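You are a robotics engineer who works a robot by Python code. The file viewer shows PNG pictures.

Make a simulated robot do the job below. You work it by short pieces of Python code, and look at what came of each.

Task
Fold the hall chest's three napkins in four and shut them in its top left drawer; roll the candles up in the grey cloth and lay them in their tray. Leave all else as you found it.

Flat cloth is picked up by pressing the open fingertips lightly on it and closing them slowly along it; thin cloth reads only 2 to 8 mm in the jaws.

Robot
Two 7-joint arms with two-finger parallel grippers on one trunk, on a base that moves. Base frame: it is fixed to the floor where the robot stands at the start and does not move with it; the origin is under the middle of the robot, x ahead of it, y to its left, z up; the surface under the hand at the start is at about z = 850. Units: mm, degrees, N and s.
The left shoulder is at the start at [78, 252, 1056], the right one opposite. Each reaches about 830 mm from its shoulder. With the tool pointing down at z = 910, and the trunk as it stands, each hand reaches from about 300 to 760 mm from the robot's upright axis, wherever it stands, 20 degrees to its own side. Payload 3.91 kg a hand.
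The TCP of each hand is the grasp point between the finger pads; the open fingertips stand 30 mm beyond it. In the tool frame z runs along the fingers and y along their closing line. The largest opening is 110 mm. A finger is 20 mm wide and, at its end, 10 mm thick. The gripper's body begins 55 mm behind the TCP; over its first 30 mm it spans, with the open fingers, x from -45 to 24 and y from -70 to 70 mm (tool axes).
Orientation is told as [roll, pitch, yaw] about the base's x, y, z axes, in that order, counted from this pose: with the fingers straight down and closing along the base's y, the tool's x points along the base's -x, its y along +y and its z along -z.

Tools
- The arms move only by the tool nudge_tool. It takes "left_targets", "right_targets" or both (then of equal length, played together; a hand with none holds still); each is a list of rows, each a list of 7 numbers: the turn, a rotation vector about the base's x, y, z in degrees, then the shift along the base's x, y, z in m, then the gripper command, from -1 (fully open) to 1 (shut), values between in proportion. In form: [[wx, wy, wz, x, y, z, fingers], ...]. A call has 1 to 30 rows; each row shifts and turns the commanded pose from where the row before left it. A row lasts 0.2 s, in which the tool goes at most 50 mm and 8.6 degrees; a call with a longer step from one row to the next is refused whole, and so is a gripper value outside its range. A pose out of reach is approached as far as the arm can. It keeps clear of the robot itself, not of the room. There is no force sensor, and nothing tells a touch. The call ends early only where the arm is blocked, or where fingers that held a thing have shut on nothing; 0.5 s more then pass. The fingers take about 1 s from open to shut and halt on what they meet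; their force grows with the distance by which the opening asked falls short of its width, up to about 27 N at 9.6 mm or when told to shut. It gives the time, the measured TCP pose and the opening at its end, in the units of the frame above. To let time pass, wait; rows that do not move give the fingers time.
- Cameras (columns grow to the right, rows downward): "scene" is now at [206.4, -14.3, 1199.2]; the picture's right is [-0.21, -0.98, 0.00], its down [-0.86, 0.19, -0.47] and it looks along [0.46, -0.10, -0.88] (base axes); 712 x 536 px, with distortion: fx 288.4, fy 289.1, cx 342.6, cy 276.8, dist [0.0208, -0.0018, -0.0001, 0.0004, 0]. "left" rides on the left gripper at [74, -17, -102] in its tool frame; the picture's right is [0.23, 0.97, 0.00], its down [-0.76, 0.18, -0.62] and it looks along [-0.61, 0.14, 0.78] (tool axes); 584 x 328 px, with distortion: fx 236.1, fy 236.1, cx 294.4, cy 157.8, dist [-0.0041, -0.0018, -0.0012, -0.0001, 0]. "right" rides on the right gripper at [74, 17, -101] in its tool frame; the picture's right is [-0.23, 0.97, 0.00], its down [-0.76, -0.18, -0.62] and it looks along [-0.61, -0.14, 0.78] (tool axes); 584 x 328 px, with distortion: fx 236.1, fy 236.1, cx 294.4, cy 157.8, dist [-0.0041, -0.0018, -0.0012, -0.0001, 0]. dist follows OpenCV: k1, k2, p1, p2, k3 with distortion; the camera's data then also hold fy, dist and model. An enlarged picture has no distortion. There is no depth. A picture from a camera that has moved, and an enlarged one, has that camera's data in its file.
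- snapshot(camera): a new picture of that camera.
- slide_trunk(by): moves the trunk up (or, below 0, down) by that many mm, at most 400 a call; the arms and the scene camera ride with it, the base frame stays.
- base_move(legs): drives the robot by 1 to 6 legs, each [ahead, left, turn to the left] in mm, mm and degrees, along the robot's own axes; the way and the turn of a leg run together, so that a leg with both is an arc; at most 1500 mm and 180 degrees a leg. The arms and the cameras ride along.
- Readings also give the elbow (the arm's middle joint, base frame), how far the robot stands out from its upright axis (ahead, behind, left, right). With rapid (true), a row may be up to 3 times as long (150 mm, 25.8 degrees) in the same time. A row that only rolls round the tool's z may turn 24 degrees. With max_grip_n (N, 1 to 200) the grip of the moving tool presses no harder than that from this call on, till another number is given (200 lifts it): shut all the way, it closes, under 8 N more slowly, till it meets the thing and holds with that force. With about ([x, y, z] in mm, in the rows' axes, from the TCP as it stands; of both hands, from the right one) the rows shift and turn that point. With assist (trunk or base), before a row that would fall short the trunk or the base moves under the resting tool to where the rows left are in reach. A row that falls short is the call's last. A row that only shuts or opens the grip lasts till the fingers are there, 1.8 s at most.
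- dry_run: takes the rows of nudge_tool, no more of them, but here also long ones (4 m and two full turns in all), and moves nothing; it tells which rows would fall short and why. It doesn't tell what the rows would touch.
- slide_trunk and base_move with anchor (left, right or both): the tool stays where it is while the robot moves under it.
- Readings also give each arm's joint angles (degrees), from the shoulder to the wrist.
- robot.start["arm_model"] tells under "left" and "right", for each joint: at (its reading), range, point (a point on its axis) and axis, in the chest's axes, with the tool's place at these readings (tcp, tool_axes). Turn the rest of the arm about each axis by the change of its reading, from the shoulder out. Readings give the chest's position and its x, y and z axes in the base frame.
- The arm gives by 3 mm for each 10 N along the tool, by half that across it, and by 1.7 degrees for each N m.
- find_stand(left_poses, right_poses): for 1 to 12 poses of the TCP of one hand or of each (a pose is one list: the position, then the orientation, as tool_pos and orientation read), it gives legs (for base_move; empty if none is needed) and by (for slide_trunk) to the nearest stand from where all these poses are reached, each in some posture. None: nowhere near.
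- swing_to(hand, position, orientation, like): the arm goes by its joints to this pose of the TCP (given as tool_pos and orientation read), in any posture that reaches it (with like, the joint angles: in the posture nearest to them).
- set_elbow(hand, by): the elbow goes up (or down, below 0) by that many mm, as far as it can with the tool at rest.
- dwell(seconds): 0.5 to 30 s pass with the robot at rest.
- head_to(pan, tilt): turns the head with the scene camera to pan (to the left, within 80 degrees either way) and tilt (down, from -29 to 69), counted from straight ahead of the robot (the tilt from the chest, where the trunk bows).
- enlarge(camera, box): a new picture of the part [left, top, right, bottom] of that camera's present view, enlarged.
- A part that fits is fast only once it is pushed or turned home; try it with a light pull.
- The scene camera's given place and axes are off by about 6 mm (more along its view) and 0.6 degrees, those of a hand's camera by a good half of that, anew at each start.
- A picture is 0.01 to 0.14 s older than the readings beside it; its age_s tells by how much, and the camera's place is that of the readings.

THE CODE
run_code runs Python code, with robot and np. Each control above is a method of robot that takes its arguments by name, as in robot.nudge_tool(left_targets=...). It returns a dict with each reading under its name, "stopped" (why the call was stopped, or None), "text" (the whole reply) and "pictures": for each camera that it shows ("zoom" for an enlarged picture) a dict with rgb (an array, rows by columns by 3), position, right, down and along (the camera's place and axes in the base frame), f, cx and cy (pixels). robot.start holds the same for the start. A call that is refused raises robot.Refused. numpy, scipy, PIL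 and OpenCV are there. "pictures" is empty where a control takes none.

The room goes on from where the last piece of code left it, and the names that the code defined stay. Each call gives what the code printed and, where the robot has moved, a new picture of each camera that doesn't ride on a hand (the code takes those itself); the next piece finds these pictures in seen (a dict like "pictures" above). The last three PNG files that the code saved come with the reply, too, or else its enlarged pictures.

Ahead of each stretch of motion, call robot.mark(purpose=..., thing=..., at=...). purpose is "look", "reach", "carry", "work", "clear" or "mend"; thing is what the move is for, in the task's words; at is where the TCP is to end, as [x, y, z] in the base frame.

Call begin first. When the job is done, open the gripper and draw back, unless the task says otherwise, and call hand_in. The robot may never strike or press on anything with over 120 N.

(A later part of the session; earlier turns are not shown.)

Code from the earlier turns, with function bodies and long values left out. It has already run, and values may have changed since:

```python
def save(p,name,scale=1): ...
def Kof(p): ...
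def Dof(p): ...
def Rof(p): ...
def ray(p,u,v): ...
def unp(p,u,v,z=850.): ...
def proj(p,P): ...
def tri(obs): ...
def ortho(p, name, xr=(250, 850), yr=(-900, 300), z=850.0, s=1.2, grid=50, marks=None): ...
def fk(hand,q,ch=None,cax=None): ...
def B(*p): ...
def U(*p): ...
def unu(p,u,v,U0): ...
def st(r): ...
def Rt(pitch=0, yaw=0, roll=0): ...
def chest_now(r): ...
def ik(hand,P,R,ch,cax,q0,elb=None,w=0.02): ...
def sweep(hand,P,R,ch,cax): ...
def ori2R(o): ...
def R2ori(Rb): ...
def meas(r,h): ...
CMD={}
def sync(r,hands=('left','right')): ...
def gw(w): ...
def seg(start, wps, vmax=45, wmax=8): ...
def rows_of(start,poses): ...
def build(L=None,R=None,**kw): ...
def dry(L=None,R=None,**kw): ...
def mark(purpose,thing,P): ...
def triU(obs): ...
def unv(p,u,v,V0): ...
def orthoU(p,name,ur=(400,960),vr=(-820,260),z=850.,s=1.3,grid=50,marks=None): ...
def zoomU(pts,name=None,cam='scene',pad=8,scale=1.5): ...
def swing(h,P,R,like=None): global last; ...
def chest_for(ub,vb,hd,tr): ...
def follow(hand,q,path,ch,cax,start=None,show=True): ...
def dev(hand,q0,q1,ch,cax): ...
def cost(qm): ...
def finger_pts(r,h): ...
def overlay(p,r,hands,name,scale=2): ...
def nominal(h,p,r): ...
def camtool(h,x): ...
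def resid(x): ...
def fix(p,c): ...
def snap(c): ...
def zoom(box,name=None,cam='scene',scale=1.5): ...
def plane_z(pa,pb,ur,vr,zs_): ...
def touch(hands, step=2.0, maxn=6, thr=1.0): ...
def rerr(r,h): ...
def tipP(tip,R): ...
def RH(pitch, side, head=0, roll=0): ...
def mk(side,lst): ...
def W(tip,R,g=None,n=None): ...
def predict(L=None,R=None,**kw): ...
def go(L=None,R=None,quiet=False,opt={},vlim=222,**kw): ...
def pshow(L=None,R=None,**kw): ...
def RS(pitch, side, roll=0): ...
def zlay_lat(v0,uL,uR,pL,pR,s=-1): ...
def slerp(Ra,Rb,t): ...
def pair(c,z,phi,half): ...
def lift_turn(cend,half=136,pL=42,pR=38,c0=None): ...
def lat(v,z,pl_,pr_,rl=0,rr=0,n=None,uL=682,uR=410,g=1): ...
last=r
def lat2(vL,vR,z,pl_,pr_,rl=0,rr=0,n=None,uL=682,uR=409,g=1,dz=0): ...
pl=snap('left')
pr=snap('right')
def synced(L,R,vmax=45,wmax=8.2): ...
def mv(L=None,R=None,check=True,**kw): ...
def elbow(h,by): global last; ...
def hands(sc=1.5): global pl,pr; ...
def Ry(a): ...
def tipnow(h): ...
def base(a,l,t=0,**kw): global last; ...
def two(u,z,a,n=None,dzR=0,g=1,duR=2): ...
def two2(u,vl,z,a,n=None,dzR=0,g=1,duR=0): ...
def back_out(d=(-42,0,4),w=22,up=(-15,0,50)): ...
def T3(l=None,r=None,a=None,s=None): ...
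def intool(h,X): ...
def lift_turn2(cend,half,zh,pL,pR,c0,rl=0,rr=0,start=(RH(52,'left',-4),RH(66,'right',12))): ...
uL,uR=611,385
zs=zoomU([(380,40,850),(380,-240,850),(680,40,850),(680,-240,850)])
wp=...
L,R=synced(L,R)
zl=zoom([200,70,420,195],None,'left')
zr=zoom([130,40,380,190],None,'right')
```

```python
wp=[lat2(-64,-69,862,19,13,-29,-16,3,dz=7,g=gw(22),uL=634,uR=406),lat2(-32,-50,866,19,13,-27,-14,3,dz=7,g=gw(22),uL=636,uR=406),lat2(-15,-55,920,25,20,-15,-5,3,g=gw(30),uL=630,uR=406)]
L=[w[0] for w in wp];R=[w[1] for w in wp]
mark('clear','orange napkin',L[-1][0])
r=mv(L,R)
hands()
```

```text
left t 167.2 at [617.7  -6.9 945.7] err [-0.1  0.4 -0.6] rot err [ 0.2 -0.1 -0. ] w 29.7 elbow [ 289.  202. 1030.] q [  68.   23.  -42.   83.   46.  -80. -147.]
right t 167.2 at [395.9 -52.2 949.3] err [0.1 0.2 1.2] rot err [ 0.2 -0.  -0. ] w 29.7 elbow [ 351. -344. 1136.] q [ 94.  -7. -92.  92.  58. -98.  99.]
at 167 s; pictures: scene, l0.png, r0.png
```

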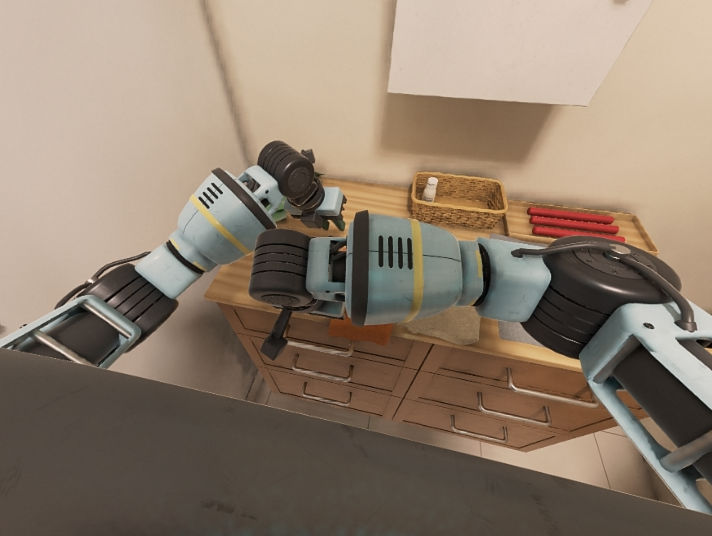

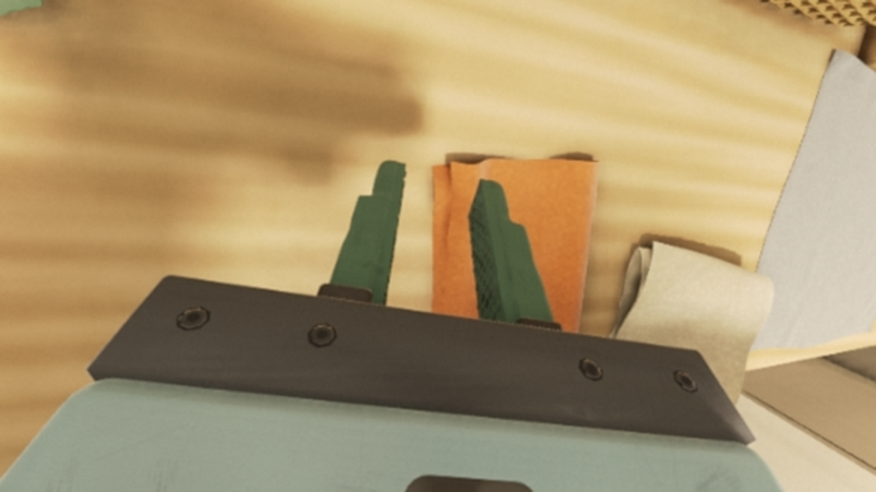

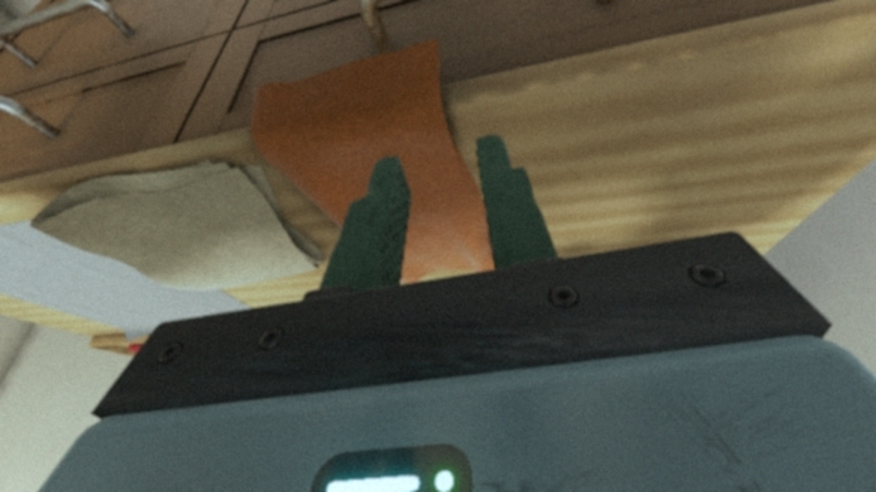

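```python
RL,RR=RH(70,'left',-20),RH(70,'right',20)
L=[W((590,-30,945),slerp(CMD['left']['R'],RL,0.35),gw(30),5),W((450,-45,920),slerp(CMD['left']['R'],RL,0.8),gw(30),5),W((385,-55,885),RL,gw(50),3),W((378,-58,848),RL,gw(84),2)]
R=[W((420,-160,930),slerp(CMD['right']['R'],RR,0.35),gw(30),5),W((400,-185,915),slerp(CMD['right']['R'],RR,0.75),gw(30),5),W((382,-182,885),RR,gw(50),3),W((376,-180,850),RR,gw(84),2)]
L,R=synced(L,R); pshow(L[:1],R[:1]); pshow(L[:2],R[:2]); pshow(L,R)
```

```text
left max err 0.0 elbow v 208.0 219.0 min z 978.0 end [232. 219. 978.] q end [  53.   25.  -32.  103.   40.  -74. -122.]
right max err 0.0 elbow v -412.0 -357.0 min z 1144.0 end [ 367. -412. 1187.] q end [ 105.    5. -110.  116.   45.  -99.   83.]
left max err 0.0 elbow v 183.0 222.0 min z 893.0 end [ 31. 183. 893.] q end [ 12.  18. -21. 133.  11. -57. -95.]
right max err 0.0 elbow v -412.0 -357.0 min z 1144.0 end [ 367. -382. 1217.] q end [ 112.   -2. -135.  128.   20. -101.   71.]
left max err 0.0 elbow v 122.0 222.0 min z 891.0 end [-105.  122.  911.] q end [-12.   7. -20. 128.  -4. -28. -89.]
right max err 0.0 elbow v -424.0 -357.0 min z 1115.0 end [ 353. -424. 1115.] q end [  94.    5. -144.  122.  -14. -101.   43.]
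at 167 s; pictures: none, as the robot has not moved
```

```python
mark('reach','orange napkin',(390,-62,860))
r=mv(L[:2],R[:2],vlim=230)
elbow('right',-160)
r=mv(L[2:],R[2:])
hands()
zs=zoomU([(360,10,850),(360,-230,850),(680,10,850),(680,-230,850)],'zs.png')
```

```text
left t 170.4 at [425.8 -32.2 932.8] err [-0.2  1.1 -0.8] rot err [ 0.1  0.1 -0.1] w 29.7 elbow [ 32. 187. 894.] q [ 12.  19. -22. 133.  11. -57. -94.]
right t 170.4 at [ 373.4 -187.3  930.6] err [-0.3  0.5  1.4] rot err [ 0.2  0.  -0. ] w 29.7 elbow [ 366. -381. 1219.] q [ 112.   -2. -135.  128.   20. -101.   72.]
right elbow [ 319. -491. 1058.] q [  80.   18. -109.  129.   -6. -106.   31.] None
left t 174.3 at [352.2 -47.1 857.9] err [ 0.6  1.3 -0.4] rot err [0.2 0.2 0. ] w 84.3 elbow [-101.  130.  910.] q [-11.   9. -21. 128.  -6. -28. -86.]
right t 174.3 at [ 349.3 -189.   861. ] err [-0.3  0.6  0.7] rot err [-0.  -0.   0.1] w 84.3 elbow [ 306. -507. 1044.] q [  79.   20. -126.  122.  -28.  -92.   20.]
at 174 s; pictures: scene, l0.png, r0.png, zs.png
```

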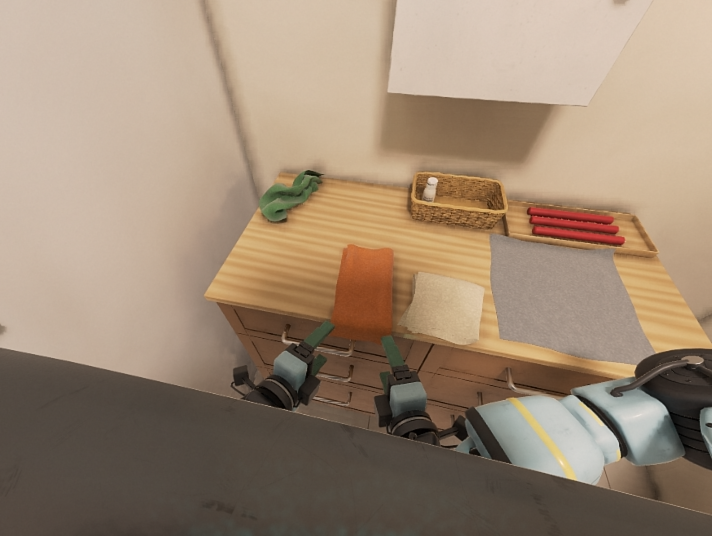

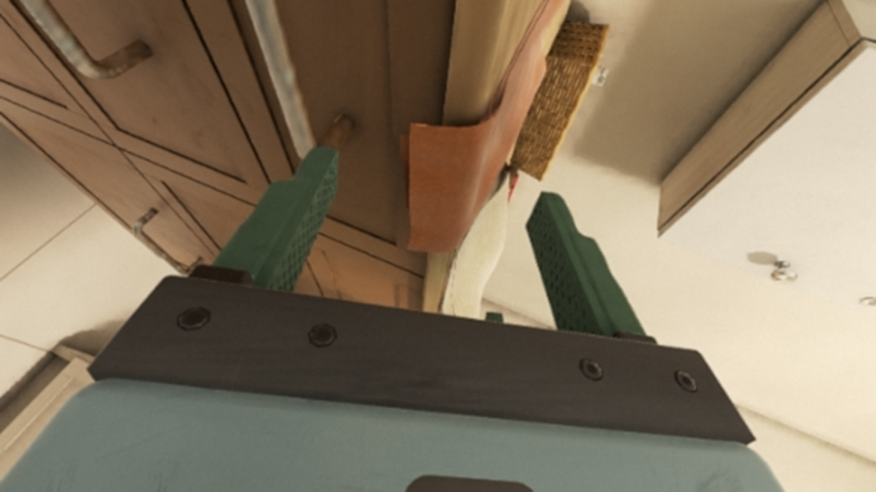

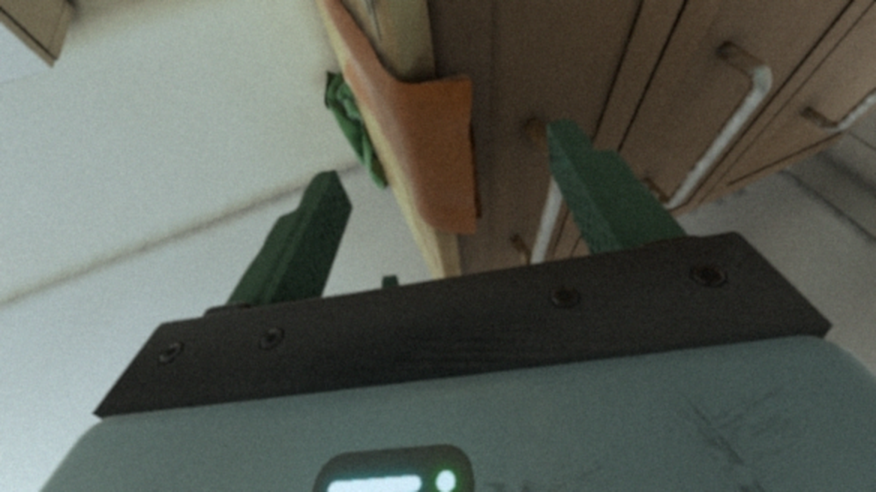

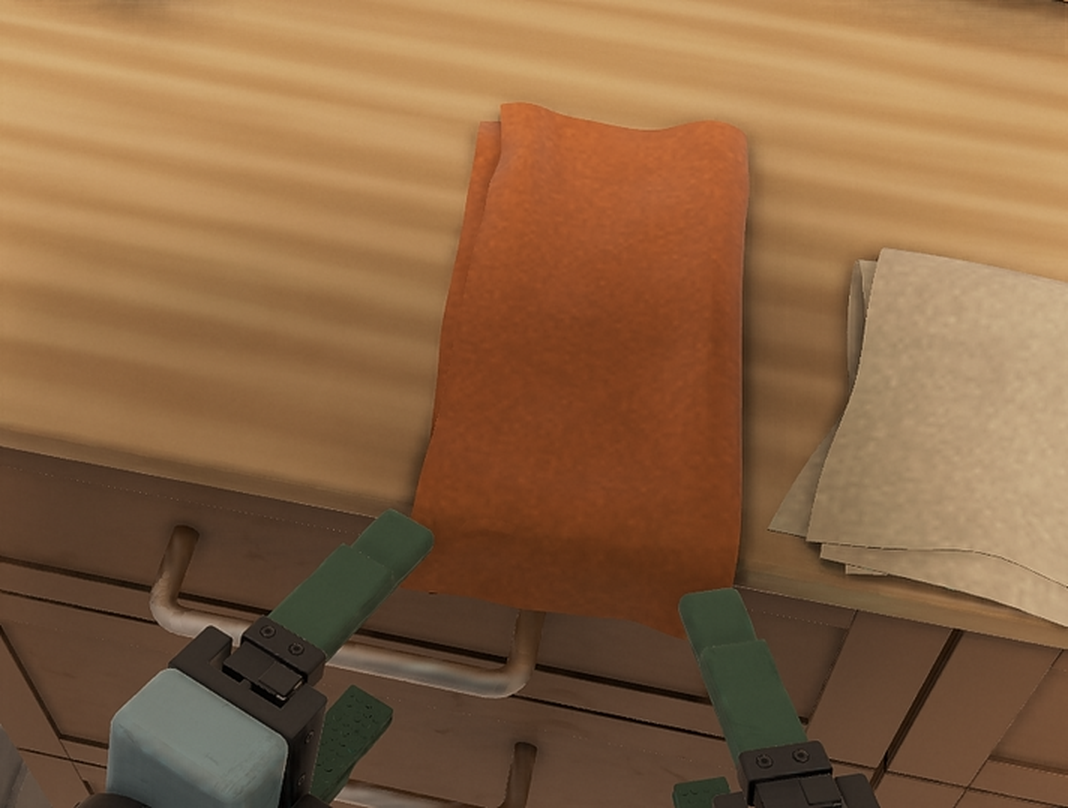

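```python
print('open corner',triU([(pl,410/1.5,123/1.5),(pr,476/1.5,233/1.5)]),'under',triU([(pl,402/1.5,136/1.5),(pr,481/1.5,217/1.5)]))
print('crease corner',triU([(pl,409/1.5,251/1.5),(pr,471/1.5,77/1.5)]))
print('edge L',unv(pl,490/1.5,120/1.5,-55).round(),'table underside',unu(pl,444/1.5,110/1.5,425).round(),unu(pr,435/1.5,70/1.5,425).round())
print('handle',triU([(pl,343/1.5,126/1.5),(zs,530/1.5,605/1.5)]))
```

```text
open corner (array([411.6, -58.4, 818.9]), array([1.3, 1.3])) under (array([414.8, -71.6, 813. ]), array([1.3, 1.3]))
crease corner (array([ 414.5, -186.6,  818. ]), array([0.4, 0.4]))
edge L [428. -55. 852.] table underside [425. -56. 829.] [ 425. -189.  832.]
handle (array([ 441.1, -106.2,  756.6]), array([2.2, 2.2]))
at 174 s; pictures: none, as the robot has not moved
```

```python
def scoop(side,vf,head,path,pitch=72):
    Rm=RH(pitch,side,head); return [W((u,vf+(u-410)*np.tan(np.radians(head)),z),Rm,gw(w) if w else 1,n) for u,z,w,n in path]
PATH=[(395,845,90,1),(445,845,90,3),(443,849,86,1),(431,849,76,1),(421,851,64,1),(413,856,48,2),(413,855,24,2),(417,853,0,2),(417,853,0,1)]
L=scoop('left',-79,-18,PATH);R=scoop('right',-174,18,PATH)
mark('work','orange napkin',L[-1][0])
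r=mv(L,R)
zl=zoom([170,40,430,200],'zl.png','left');zr=zoom([170,40,430,200],'zr.png','right')
zs=zoomU([(360,10,850),(360,-230,850),(680,10,850),(680,-230,850)],'zs.png')
```

```text
left t 178.2 at [389.7 -71.3 861.7] err [-0.2  1.1 -0.6] rot err [-0.1 -0.1  0.1] w 2.4 elbow [-68.  98. 895.] q [ -5.   3. -23. 122. -12. -28. -83.]
right t 178.2 at [ 390.  -179.6  863.1] err [0.1 0.9 0.8] rot err [ 0.1  0.1 -0.1] w 2.1 elbow [ 311. -500. 1049.] q [  80.   20. -123.  116.  -26.  -89.   21.]
at 178 s; pictures: scene, zl.png, zr.png, zs.png
```

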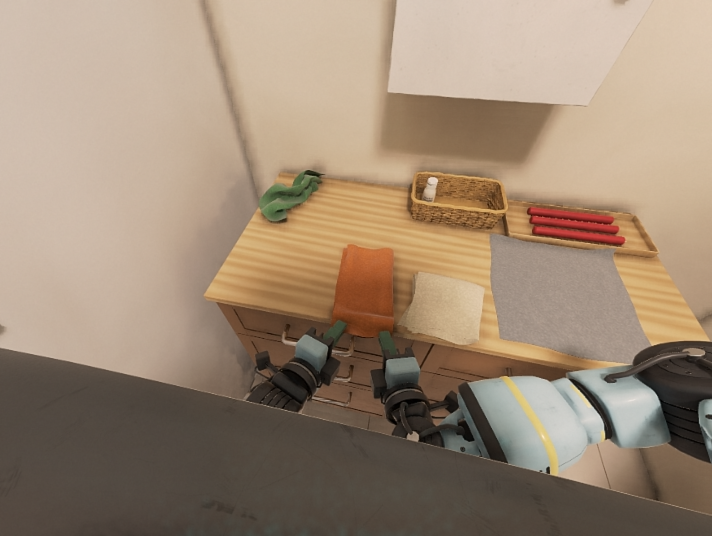

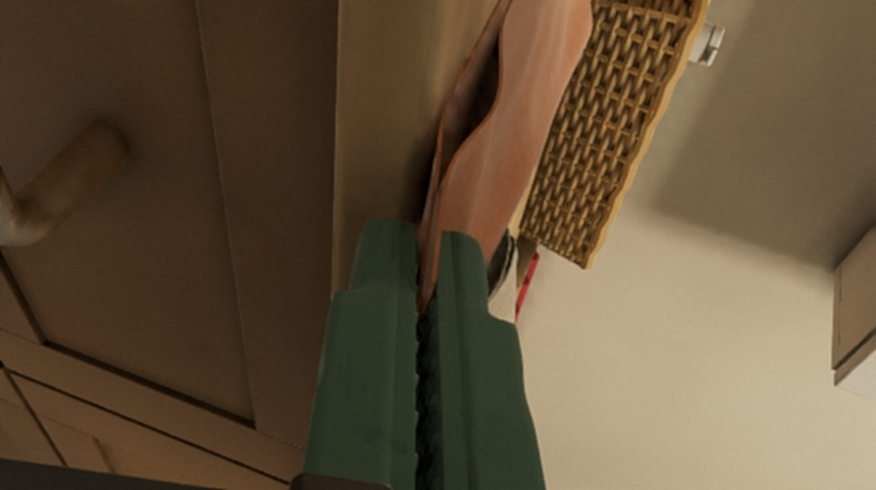

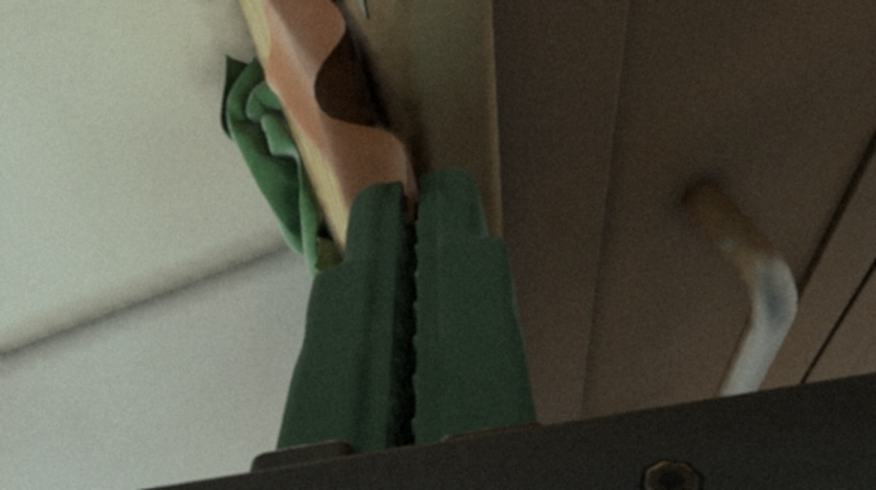

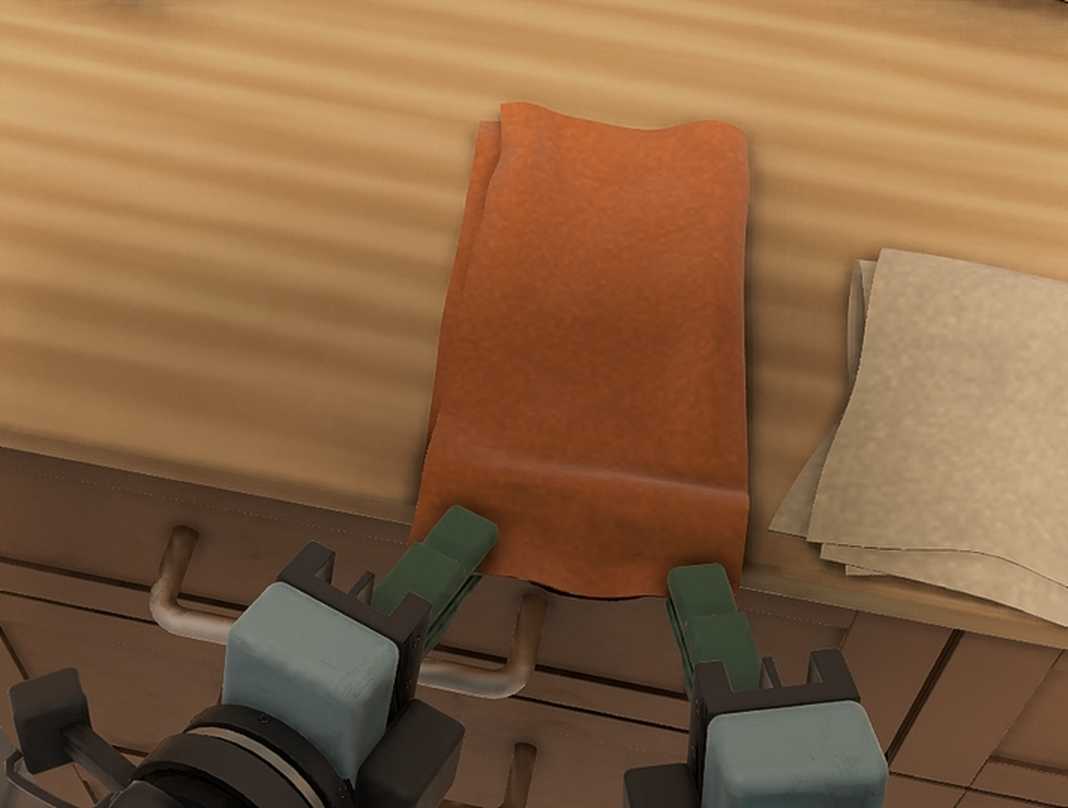

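```python
RL0,RR0=CMD['left']['R'].copy(),CMD['right']['R'].copy()
def two3(u,vl,z,a,n=None,dzR=0,g=1,duR=0,sp=92): return W((u,vl,z),Ry(a)@RL0,g,n),W((u+duR,vl-sp,z+dzR),Ry(a)@RR0,g,n)
wp=[two3(440,-82,900,3,2),two3(510,-90,1020,10,4),two3(535,-100,1135,14,4)]
mark('work','orange napkin',(400,-405,1120))
r=mv([w[0] for w in wp],[w[1] for w in wp])
base(-145,-308)
hands()
zs=zoomU([(380,-330,1130),(380,-570,1130),(380,-330,800),(380,-570,800),(520,-450,850)],'zs.png')
```

```text
left t 180.7 at [ 511.3  -90.  1149.4] err [ 0.4  1.2 -1.2] rot err [-0.1  0.1  0.1] w 2.4 elbow [249.  29. 967.] q [  54.   -9.  -19.  125.    2. -103.  -80.]
right t 180.7 at [ 510.5 -199.3 1152. ] err [-0.4  1.5  1.4] rot err [0.2 0.1 0. ] w 2.1 elbow [ 329. -563. 1266.] q [118.  32. -94. 122.  40. -71.  -2.]
base stopped in leg 1: the robot was blocked; the commanded pose is now the measured one [-126.8 -412.2    0. ] -5.0 tips [ 416.7 -347.8 1134.6] [ 415.8 -438.7 1135. ] w 2.4 2.1
at 190 s; pictures: scene, l0.png, r0.png, zs.png
```

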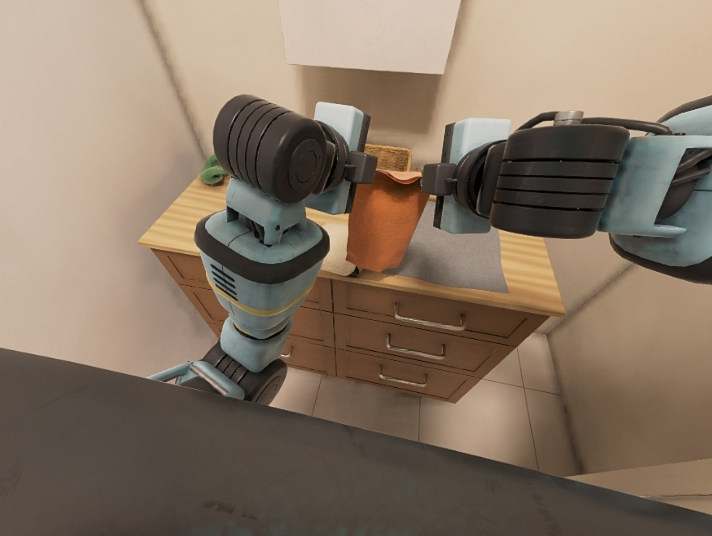

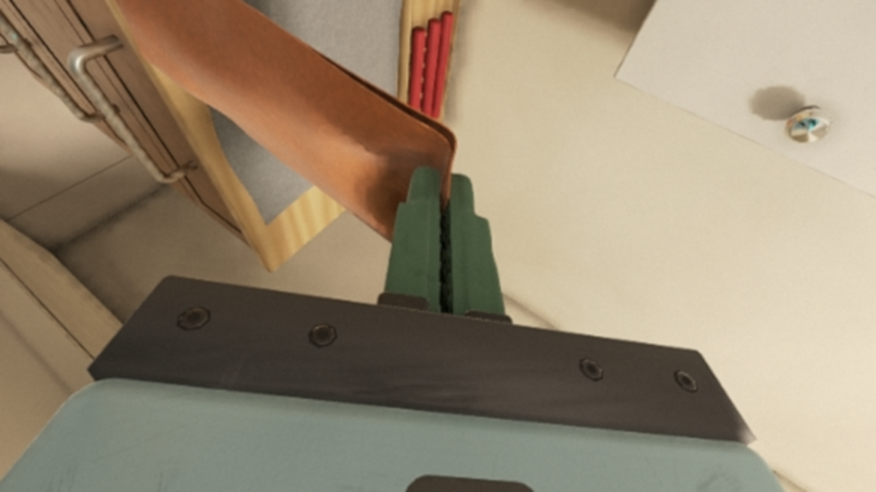

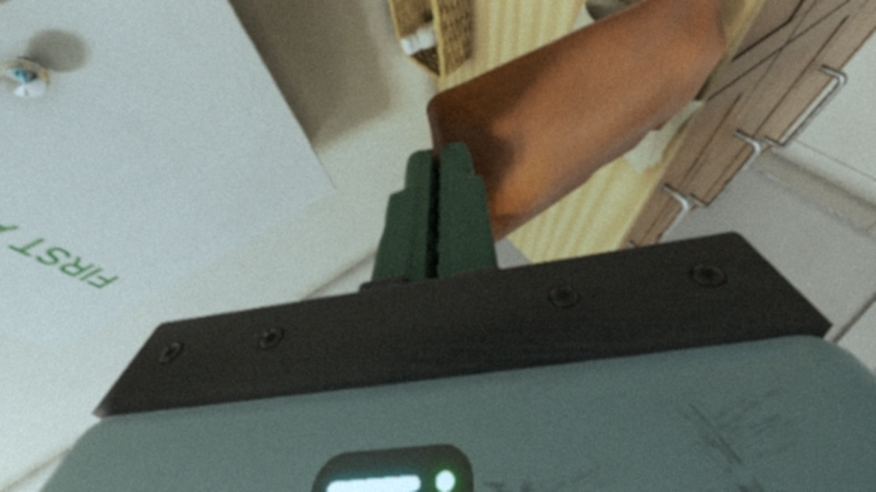

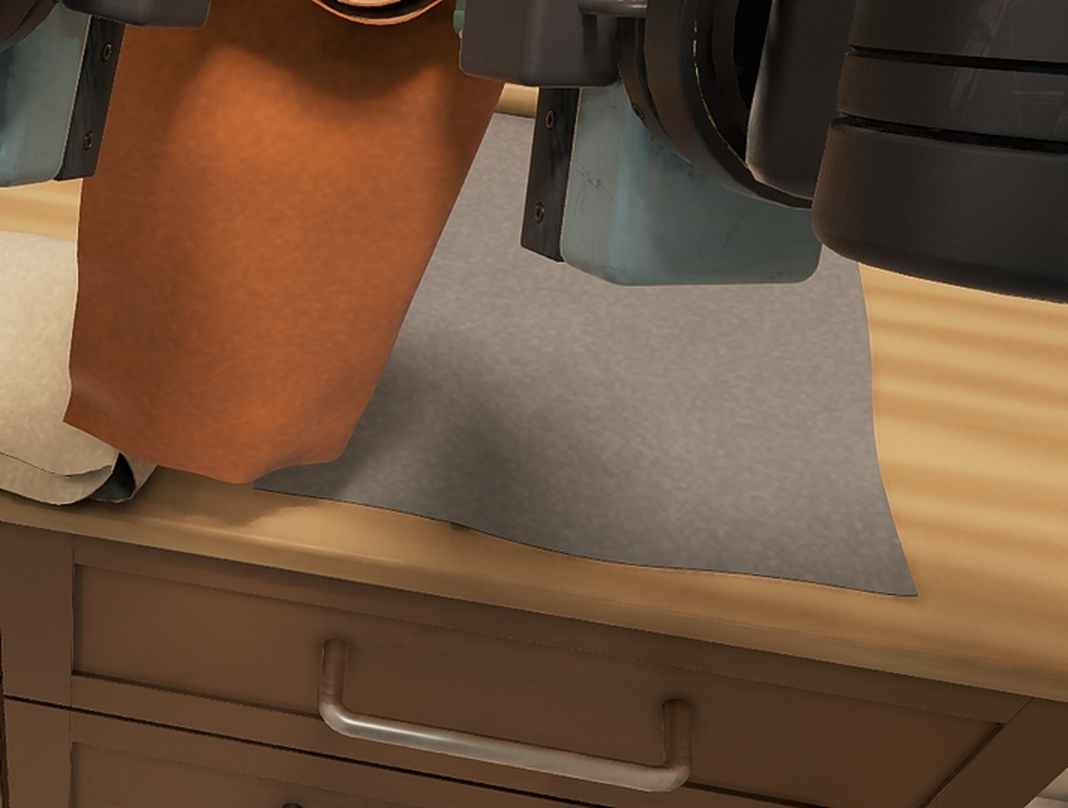

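```python
print(last['text'])
robot.mark(purpose='look',thing='what blocked the base',at=[float(x) for x in last['left_tool_pos']])
r=robot.head_to(pan=-80,tilt=45); last=r
pO=snap('scene'); save(pO,'s1.png',2)
```

```text
time_s: 189.6
left_tool_pos: [359.6, -373.8, 1150.1]
left_orientation: [58.7, -4.4, -112.7]
left_gripper_width: 2.4
left_joint angles: [53.7, -8.9, -19.0, 124.9, 2.0, -102.9, -80.5]
left_elbow: [109.8, -230.9, 966.9]
right_tool_pos: [348.7, -481.8, 1150.5]
right_orientation: [-58.7, -4.5, 102.2]
right_gripper_width: 2.1
right_joint angles: [117.7, 31.4, -94.4, 122.2, 39.8, -71.0, -2.0]
right_elbow: [135.1, -827.0, 1265.0]
trunk travel left (down, up): [-469.0, 46.0]
robot x, y, heading: [-164.3, -398.7, -5.0]
stands out: [550.0, 280.0, 320.0, 460.0]
chest position: [-141.8, -400.5, 1220.0]
chest axes: [[0.9503, -0.0856, -0.2993], [0.0898, 0.996, 0.0], [0.2981, -0.0269, 0.9542]]
head pan, tilt: [11.9, 51.9]
stopped in leg 1: the robot was blocked; the commanded pose is now the measured one
at 192 s; pictures: scene, s1.png
```

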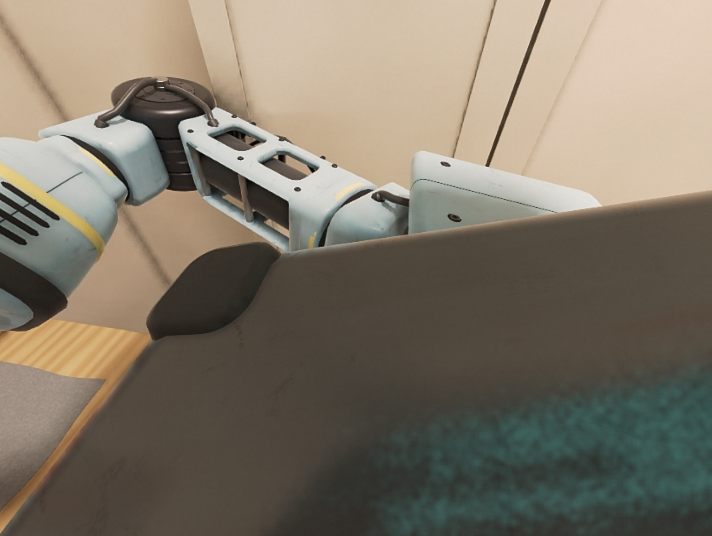

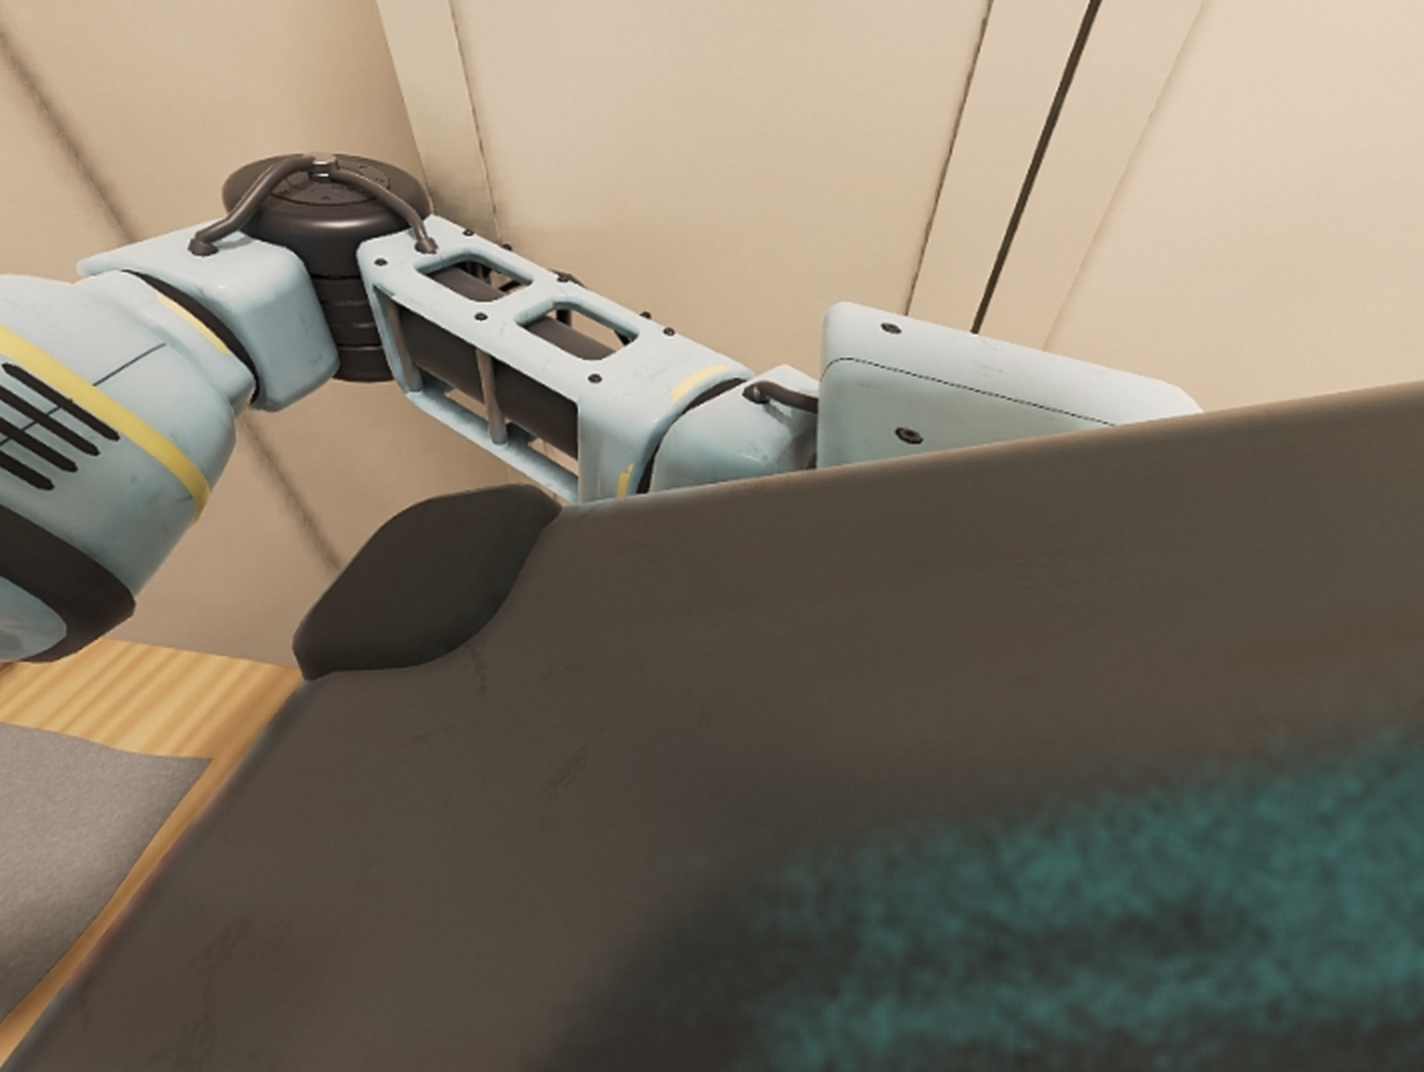

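```python
for V0 in (-875,-890): print([unv(pO,u,v,V0).round() for u,v in [(189,2),(214,100),(548,2),(488,165)]])
mark('mend','right elbow off the wardrobe',(400,-440,1150))
elbow('right',-200)
r=robot.head_to(pan=5,tilt=52); last=r; sync(r); print(r['stands out'])
go1=go
def go(L=None,R=None,quiet=False,opt={},vlim=222,**kw):
    if R is not None:
        E=predict(None,R,**kw)['right']['E']; bad=E[(E[:,0]<290)&(E[:,1]<-785)]
        if len(bad): raise RuntimeError('right elbow would near the wardrobe: %s; nothing moved'%bad[0].round())
    return go1(L,R,quiet,opt,vlim,**kw)
```

```text
[array([ 188., -875., 1377.]), array([ 191., -875., 1290.]), array([-156., -875., 1379.]), array([-156., -875., 1235.])]
[array([ 197., -890., 1377.]), array([ 200., -890., 1286.]), array([-160., -890., 1378.]), array([-161., -890., 1228.])]
right elbow [ 202. -749. 1065.] q [ 76.  19. -50. 122.  24. -94. -38.] None
[550.0, 280.0, 320.0, 410.0]
at 197 s; pictures: scene
```

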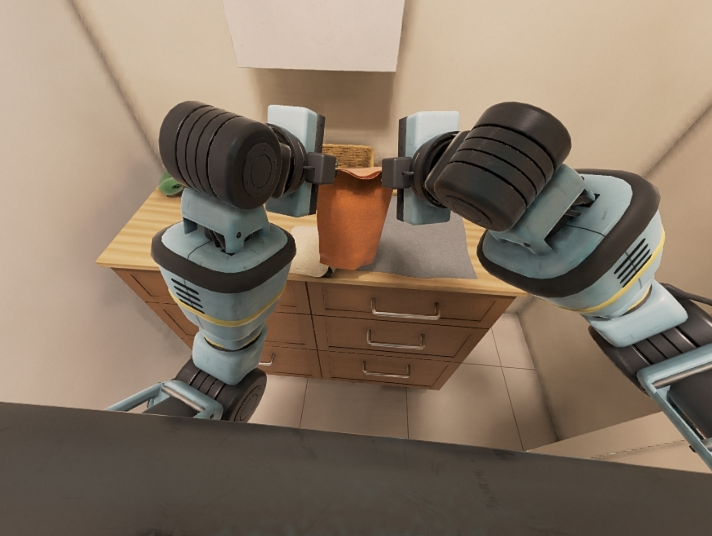

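```python
vl=-402
wp=[two3(392,-385,1095,12,2),two3(388,vl,1030,10,2),two3(470,vl,1012,14,3),two3(535,vl,952,20,3),two3(568,vl,925,24,2)]
L,R=synced([w[0] for w in wp],[w[1] for w in wp]); pshow(L,R)
o=predict(None,R)['right']['E']; print(o.round())
```

```text
left max err 0.0 elbow v -224.0 -205.0 min z 907.0 end [ 144. -218.  979.] q end [ 57.  -8. -21.  73.   6. -63. -79.]
right max err 0.0 elbow v -829.0 -758.0 min z 1008.0 end [ 180. -758. 1034.] q end [ 70.  21. -55.  80.  31. -54. -53.]
[[ 185. -773. 1050.]
 [ 165. -798. 1037.]
 [ 143. -814. 1021.]
 [ 120. -829. 1008.]
 [ 128. -824. 1012.]
 [ 137. -818. 1017.]
 [ 147. -810. 1022.]
 [ 152. -802. 1023.]
 [ 158. -792. 1023.]
 [ 165. -781. 1025.]
 [ 172. -770. 1029.]
 [ 180. -758. 1034.]]
at 197 s; pictures: none, as the robot has not moved
```

```python
elbow('right',-95)
pshow(L,R)
mark('work','orange napkin',L[-1][0])
r=mv(L,R)
zs=zoomU([(370,-340,850),(370,-560,850),(620,-340,850),(620,-560,850)],'zs.png')
orthoU(zs,'o2.png',vr=(-580,-300),s=2.5,ur=(350,660),z=852)
```

```text
right elbow [ 138. -600.  973.] q [  56.   -9.  -25.  122.    0. -102.  -75.] None
left max err 0.0 elbow v -224.0 -206.0 min z 907.0 end [ 144. -218.  978.] q end [ 57.  -8. -21.  73.   6. -63. -79.]
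right max err 0.0 elbow v -671.0 -617.0 min z 901.0 end [ 138. -652.  965.] q end [ 54.  -0. -18.  80.  14. -66. -83.]
left t 201.3 at [ 546.6 -394.1  945.1] err [-0.3 -0.9  0.6] rot err [-0.1 -0.   0. ] w 2.4 elbow [ 145. -217.  979.] q [ 57.  -8. -22.  73.   7. -63. -78.]
right t 201.3 at [ 546.5 -503.7  945.2] err [-0.5 -0.9  0.7] rot err [0.3 0.  0.1] w 2.1 elbow [ 139. -656.  966.] q [ 54.   0. -19.  80.  15. -65. -83.]
at 202 s; pictures: scene, zs.png, o2.png
```

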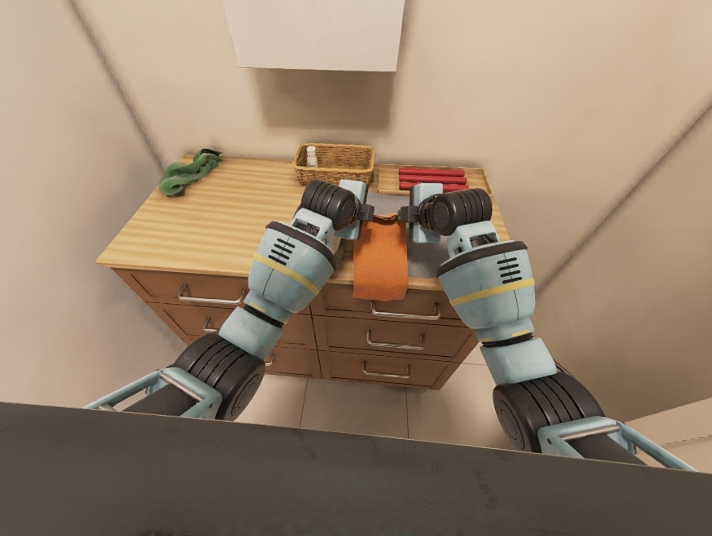

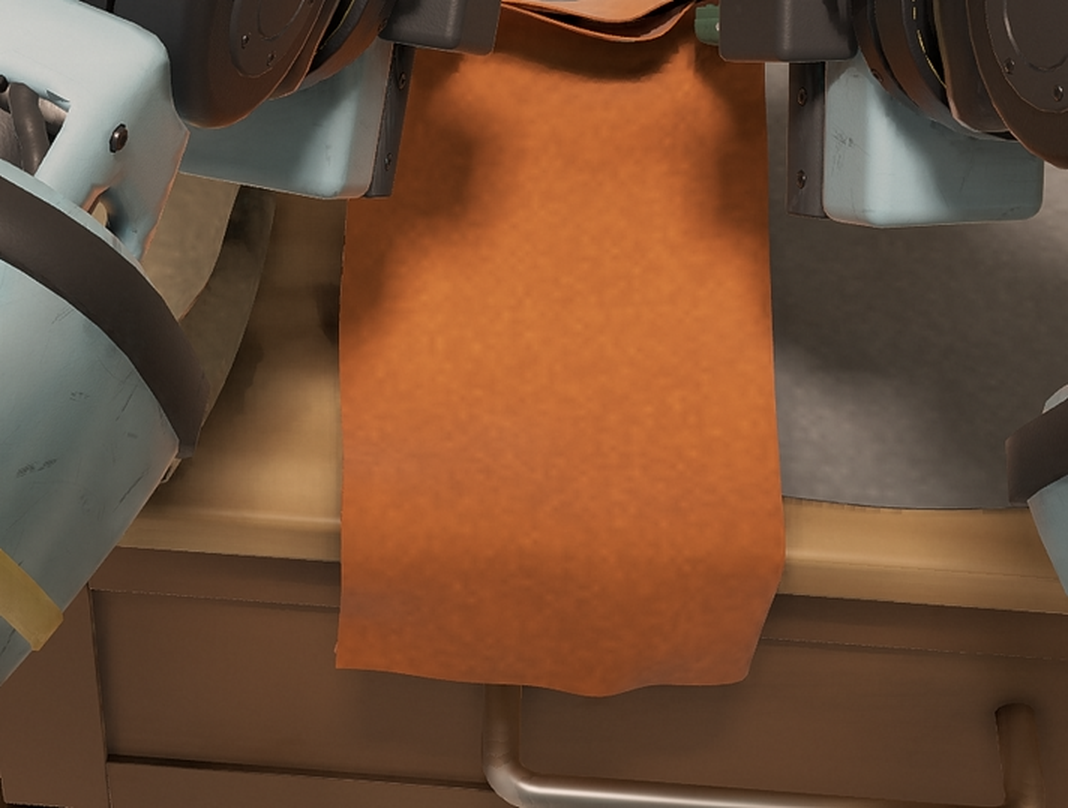

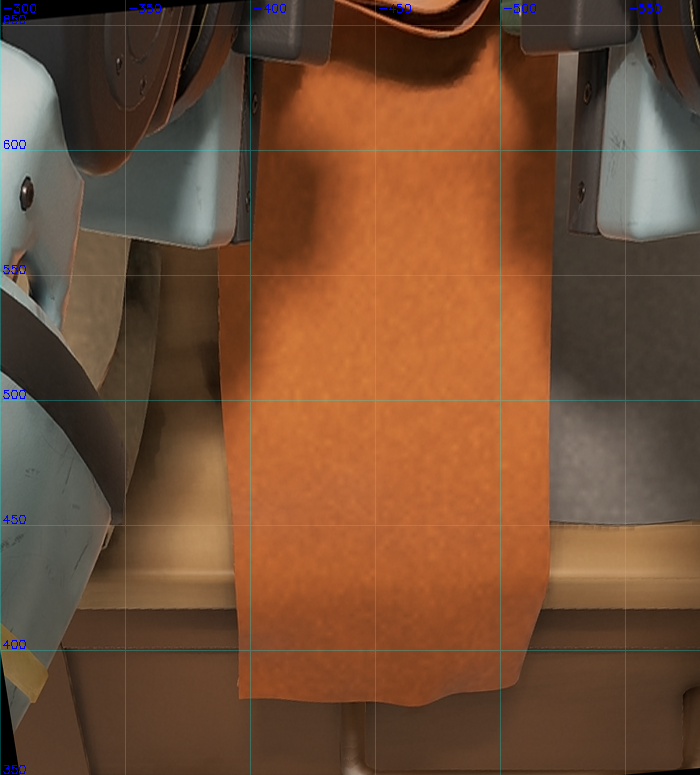

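```python
import time
p=snap('scene'); save(p,'s.png') if False else None
```

```text
at 202 s; pictures: none, as the robot has not moved
```

```python
st(last)
z=zoomU([(380,-150,760),(380,-600,760),(700,-150,930),(700,-600,930)],'z.png')
hands()
```

```text
stopped None; time_s 201.3; robot x, y, heading [-164.4, -398.7, -5.0]; stands out [700.0, 280.0, 310.0, 310.0]; chest position [-142.5, -400.4, 1220.1]; chest axes [[0.9507, -0.0857, -0.2979], [0.0898, 0.996, 0.0], [0.2967, -0.0267, 0.9546]]; trunk travel left (down, up) [-469.0, 46.0]; head pan, tilt [5.0, 51.9]; 
left uvz [ 546.6 -394.1  945.1] ori [49.1, -7.3, -111.8] w 2.4 elbow [ 145. -217.  979.] q [56.9, -8.1, -21.9, 73.0, 6.6, -62.9, -78.1]
right uvz [ 546.5 -503.7  945.2] ori [-49.1, -7.5, 101.3] w 2.1 elbow [ 139. -656.  966.] q [54.5, 0.4, -18.8, 79.8, 14.9, -65.4, -82.7]
at 202 s; pictures: z.png, l0.png, r0.png
```

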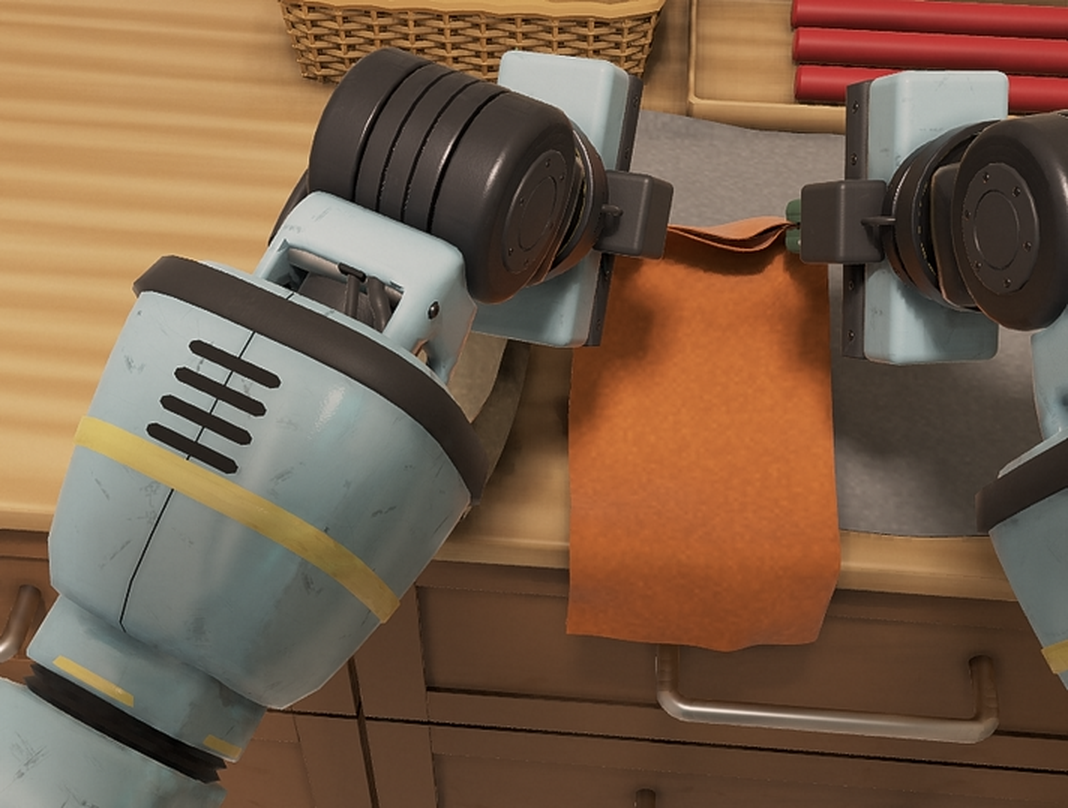

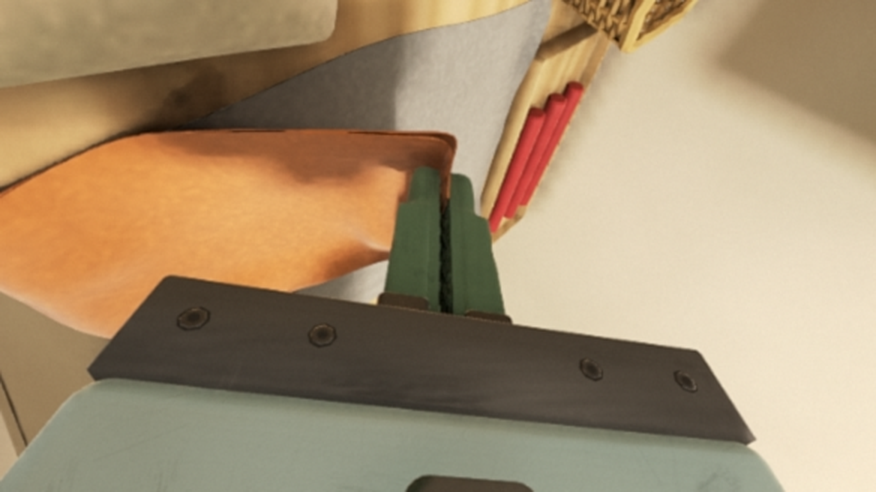

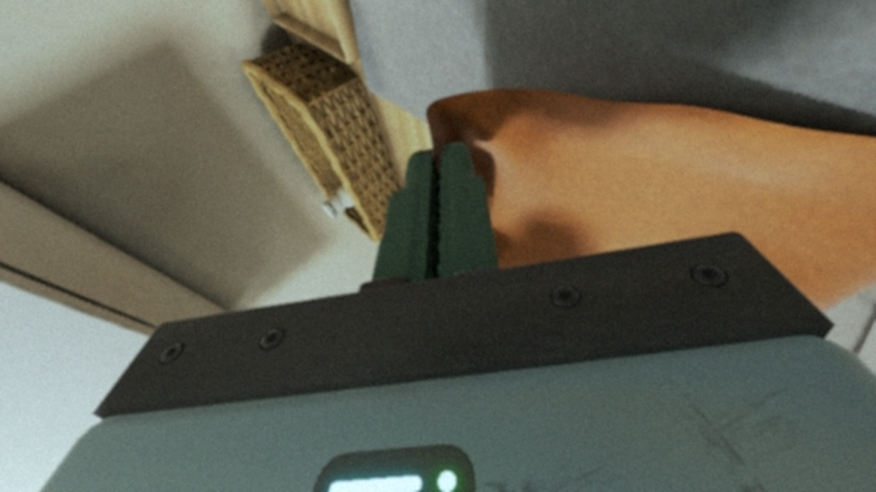

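```python
mark('work','orange napkin',(575,-394,940))
a,b=two3(600,-402,918,22,4)
r=mv([a],[b])
z=zoomU([(380,-300,760),(380,-600,760),(700,-300,930),(700,-600,930)],'z.png')
hands()
```

```text
left t 203.0 at [ 578.7 -393.8  937.4] err [ 0.3 -0.7  0.6] rot err [0.1 0.1 0.1] w 2.4 elbow [ 162. -220.  998.] q [ 62.  -9. -22.  62.   8. -55. -79.]
right t 203.0 at [ 578.7 -503.2  937.9] err [ 0.3 -0.4  1.1] rot err [-0.1  0.1  0.2] w 2.1 elbow [ 157. -651.  983.] q [ 59.  -0. -19.  70.  16. -58. -85.]
at 203 s; pictures: scene, z.png, l0.png, r0.png
```

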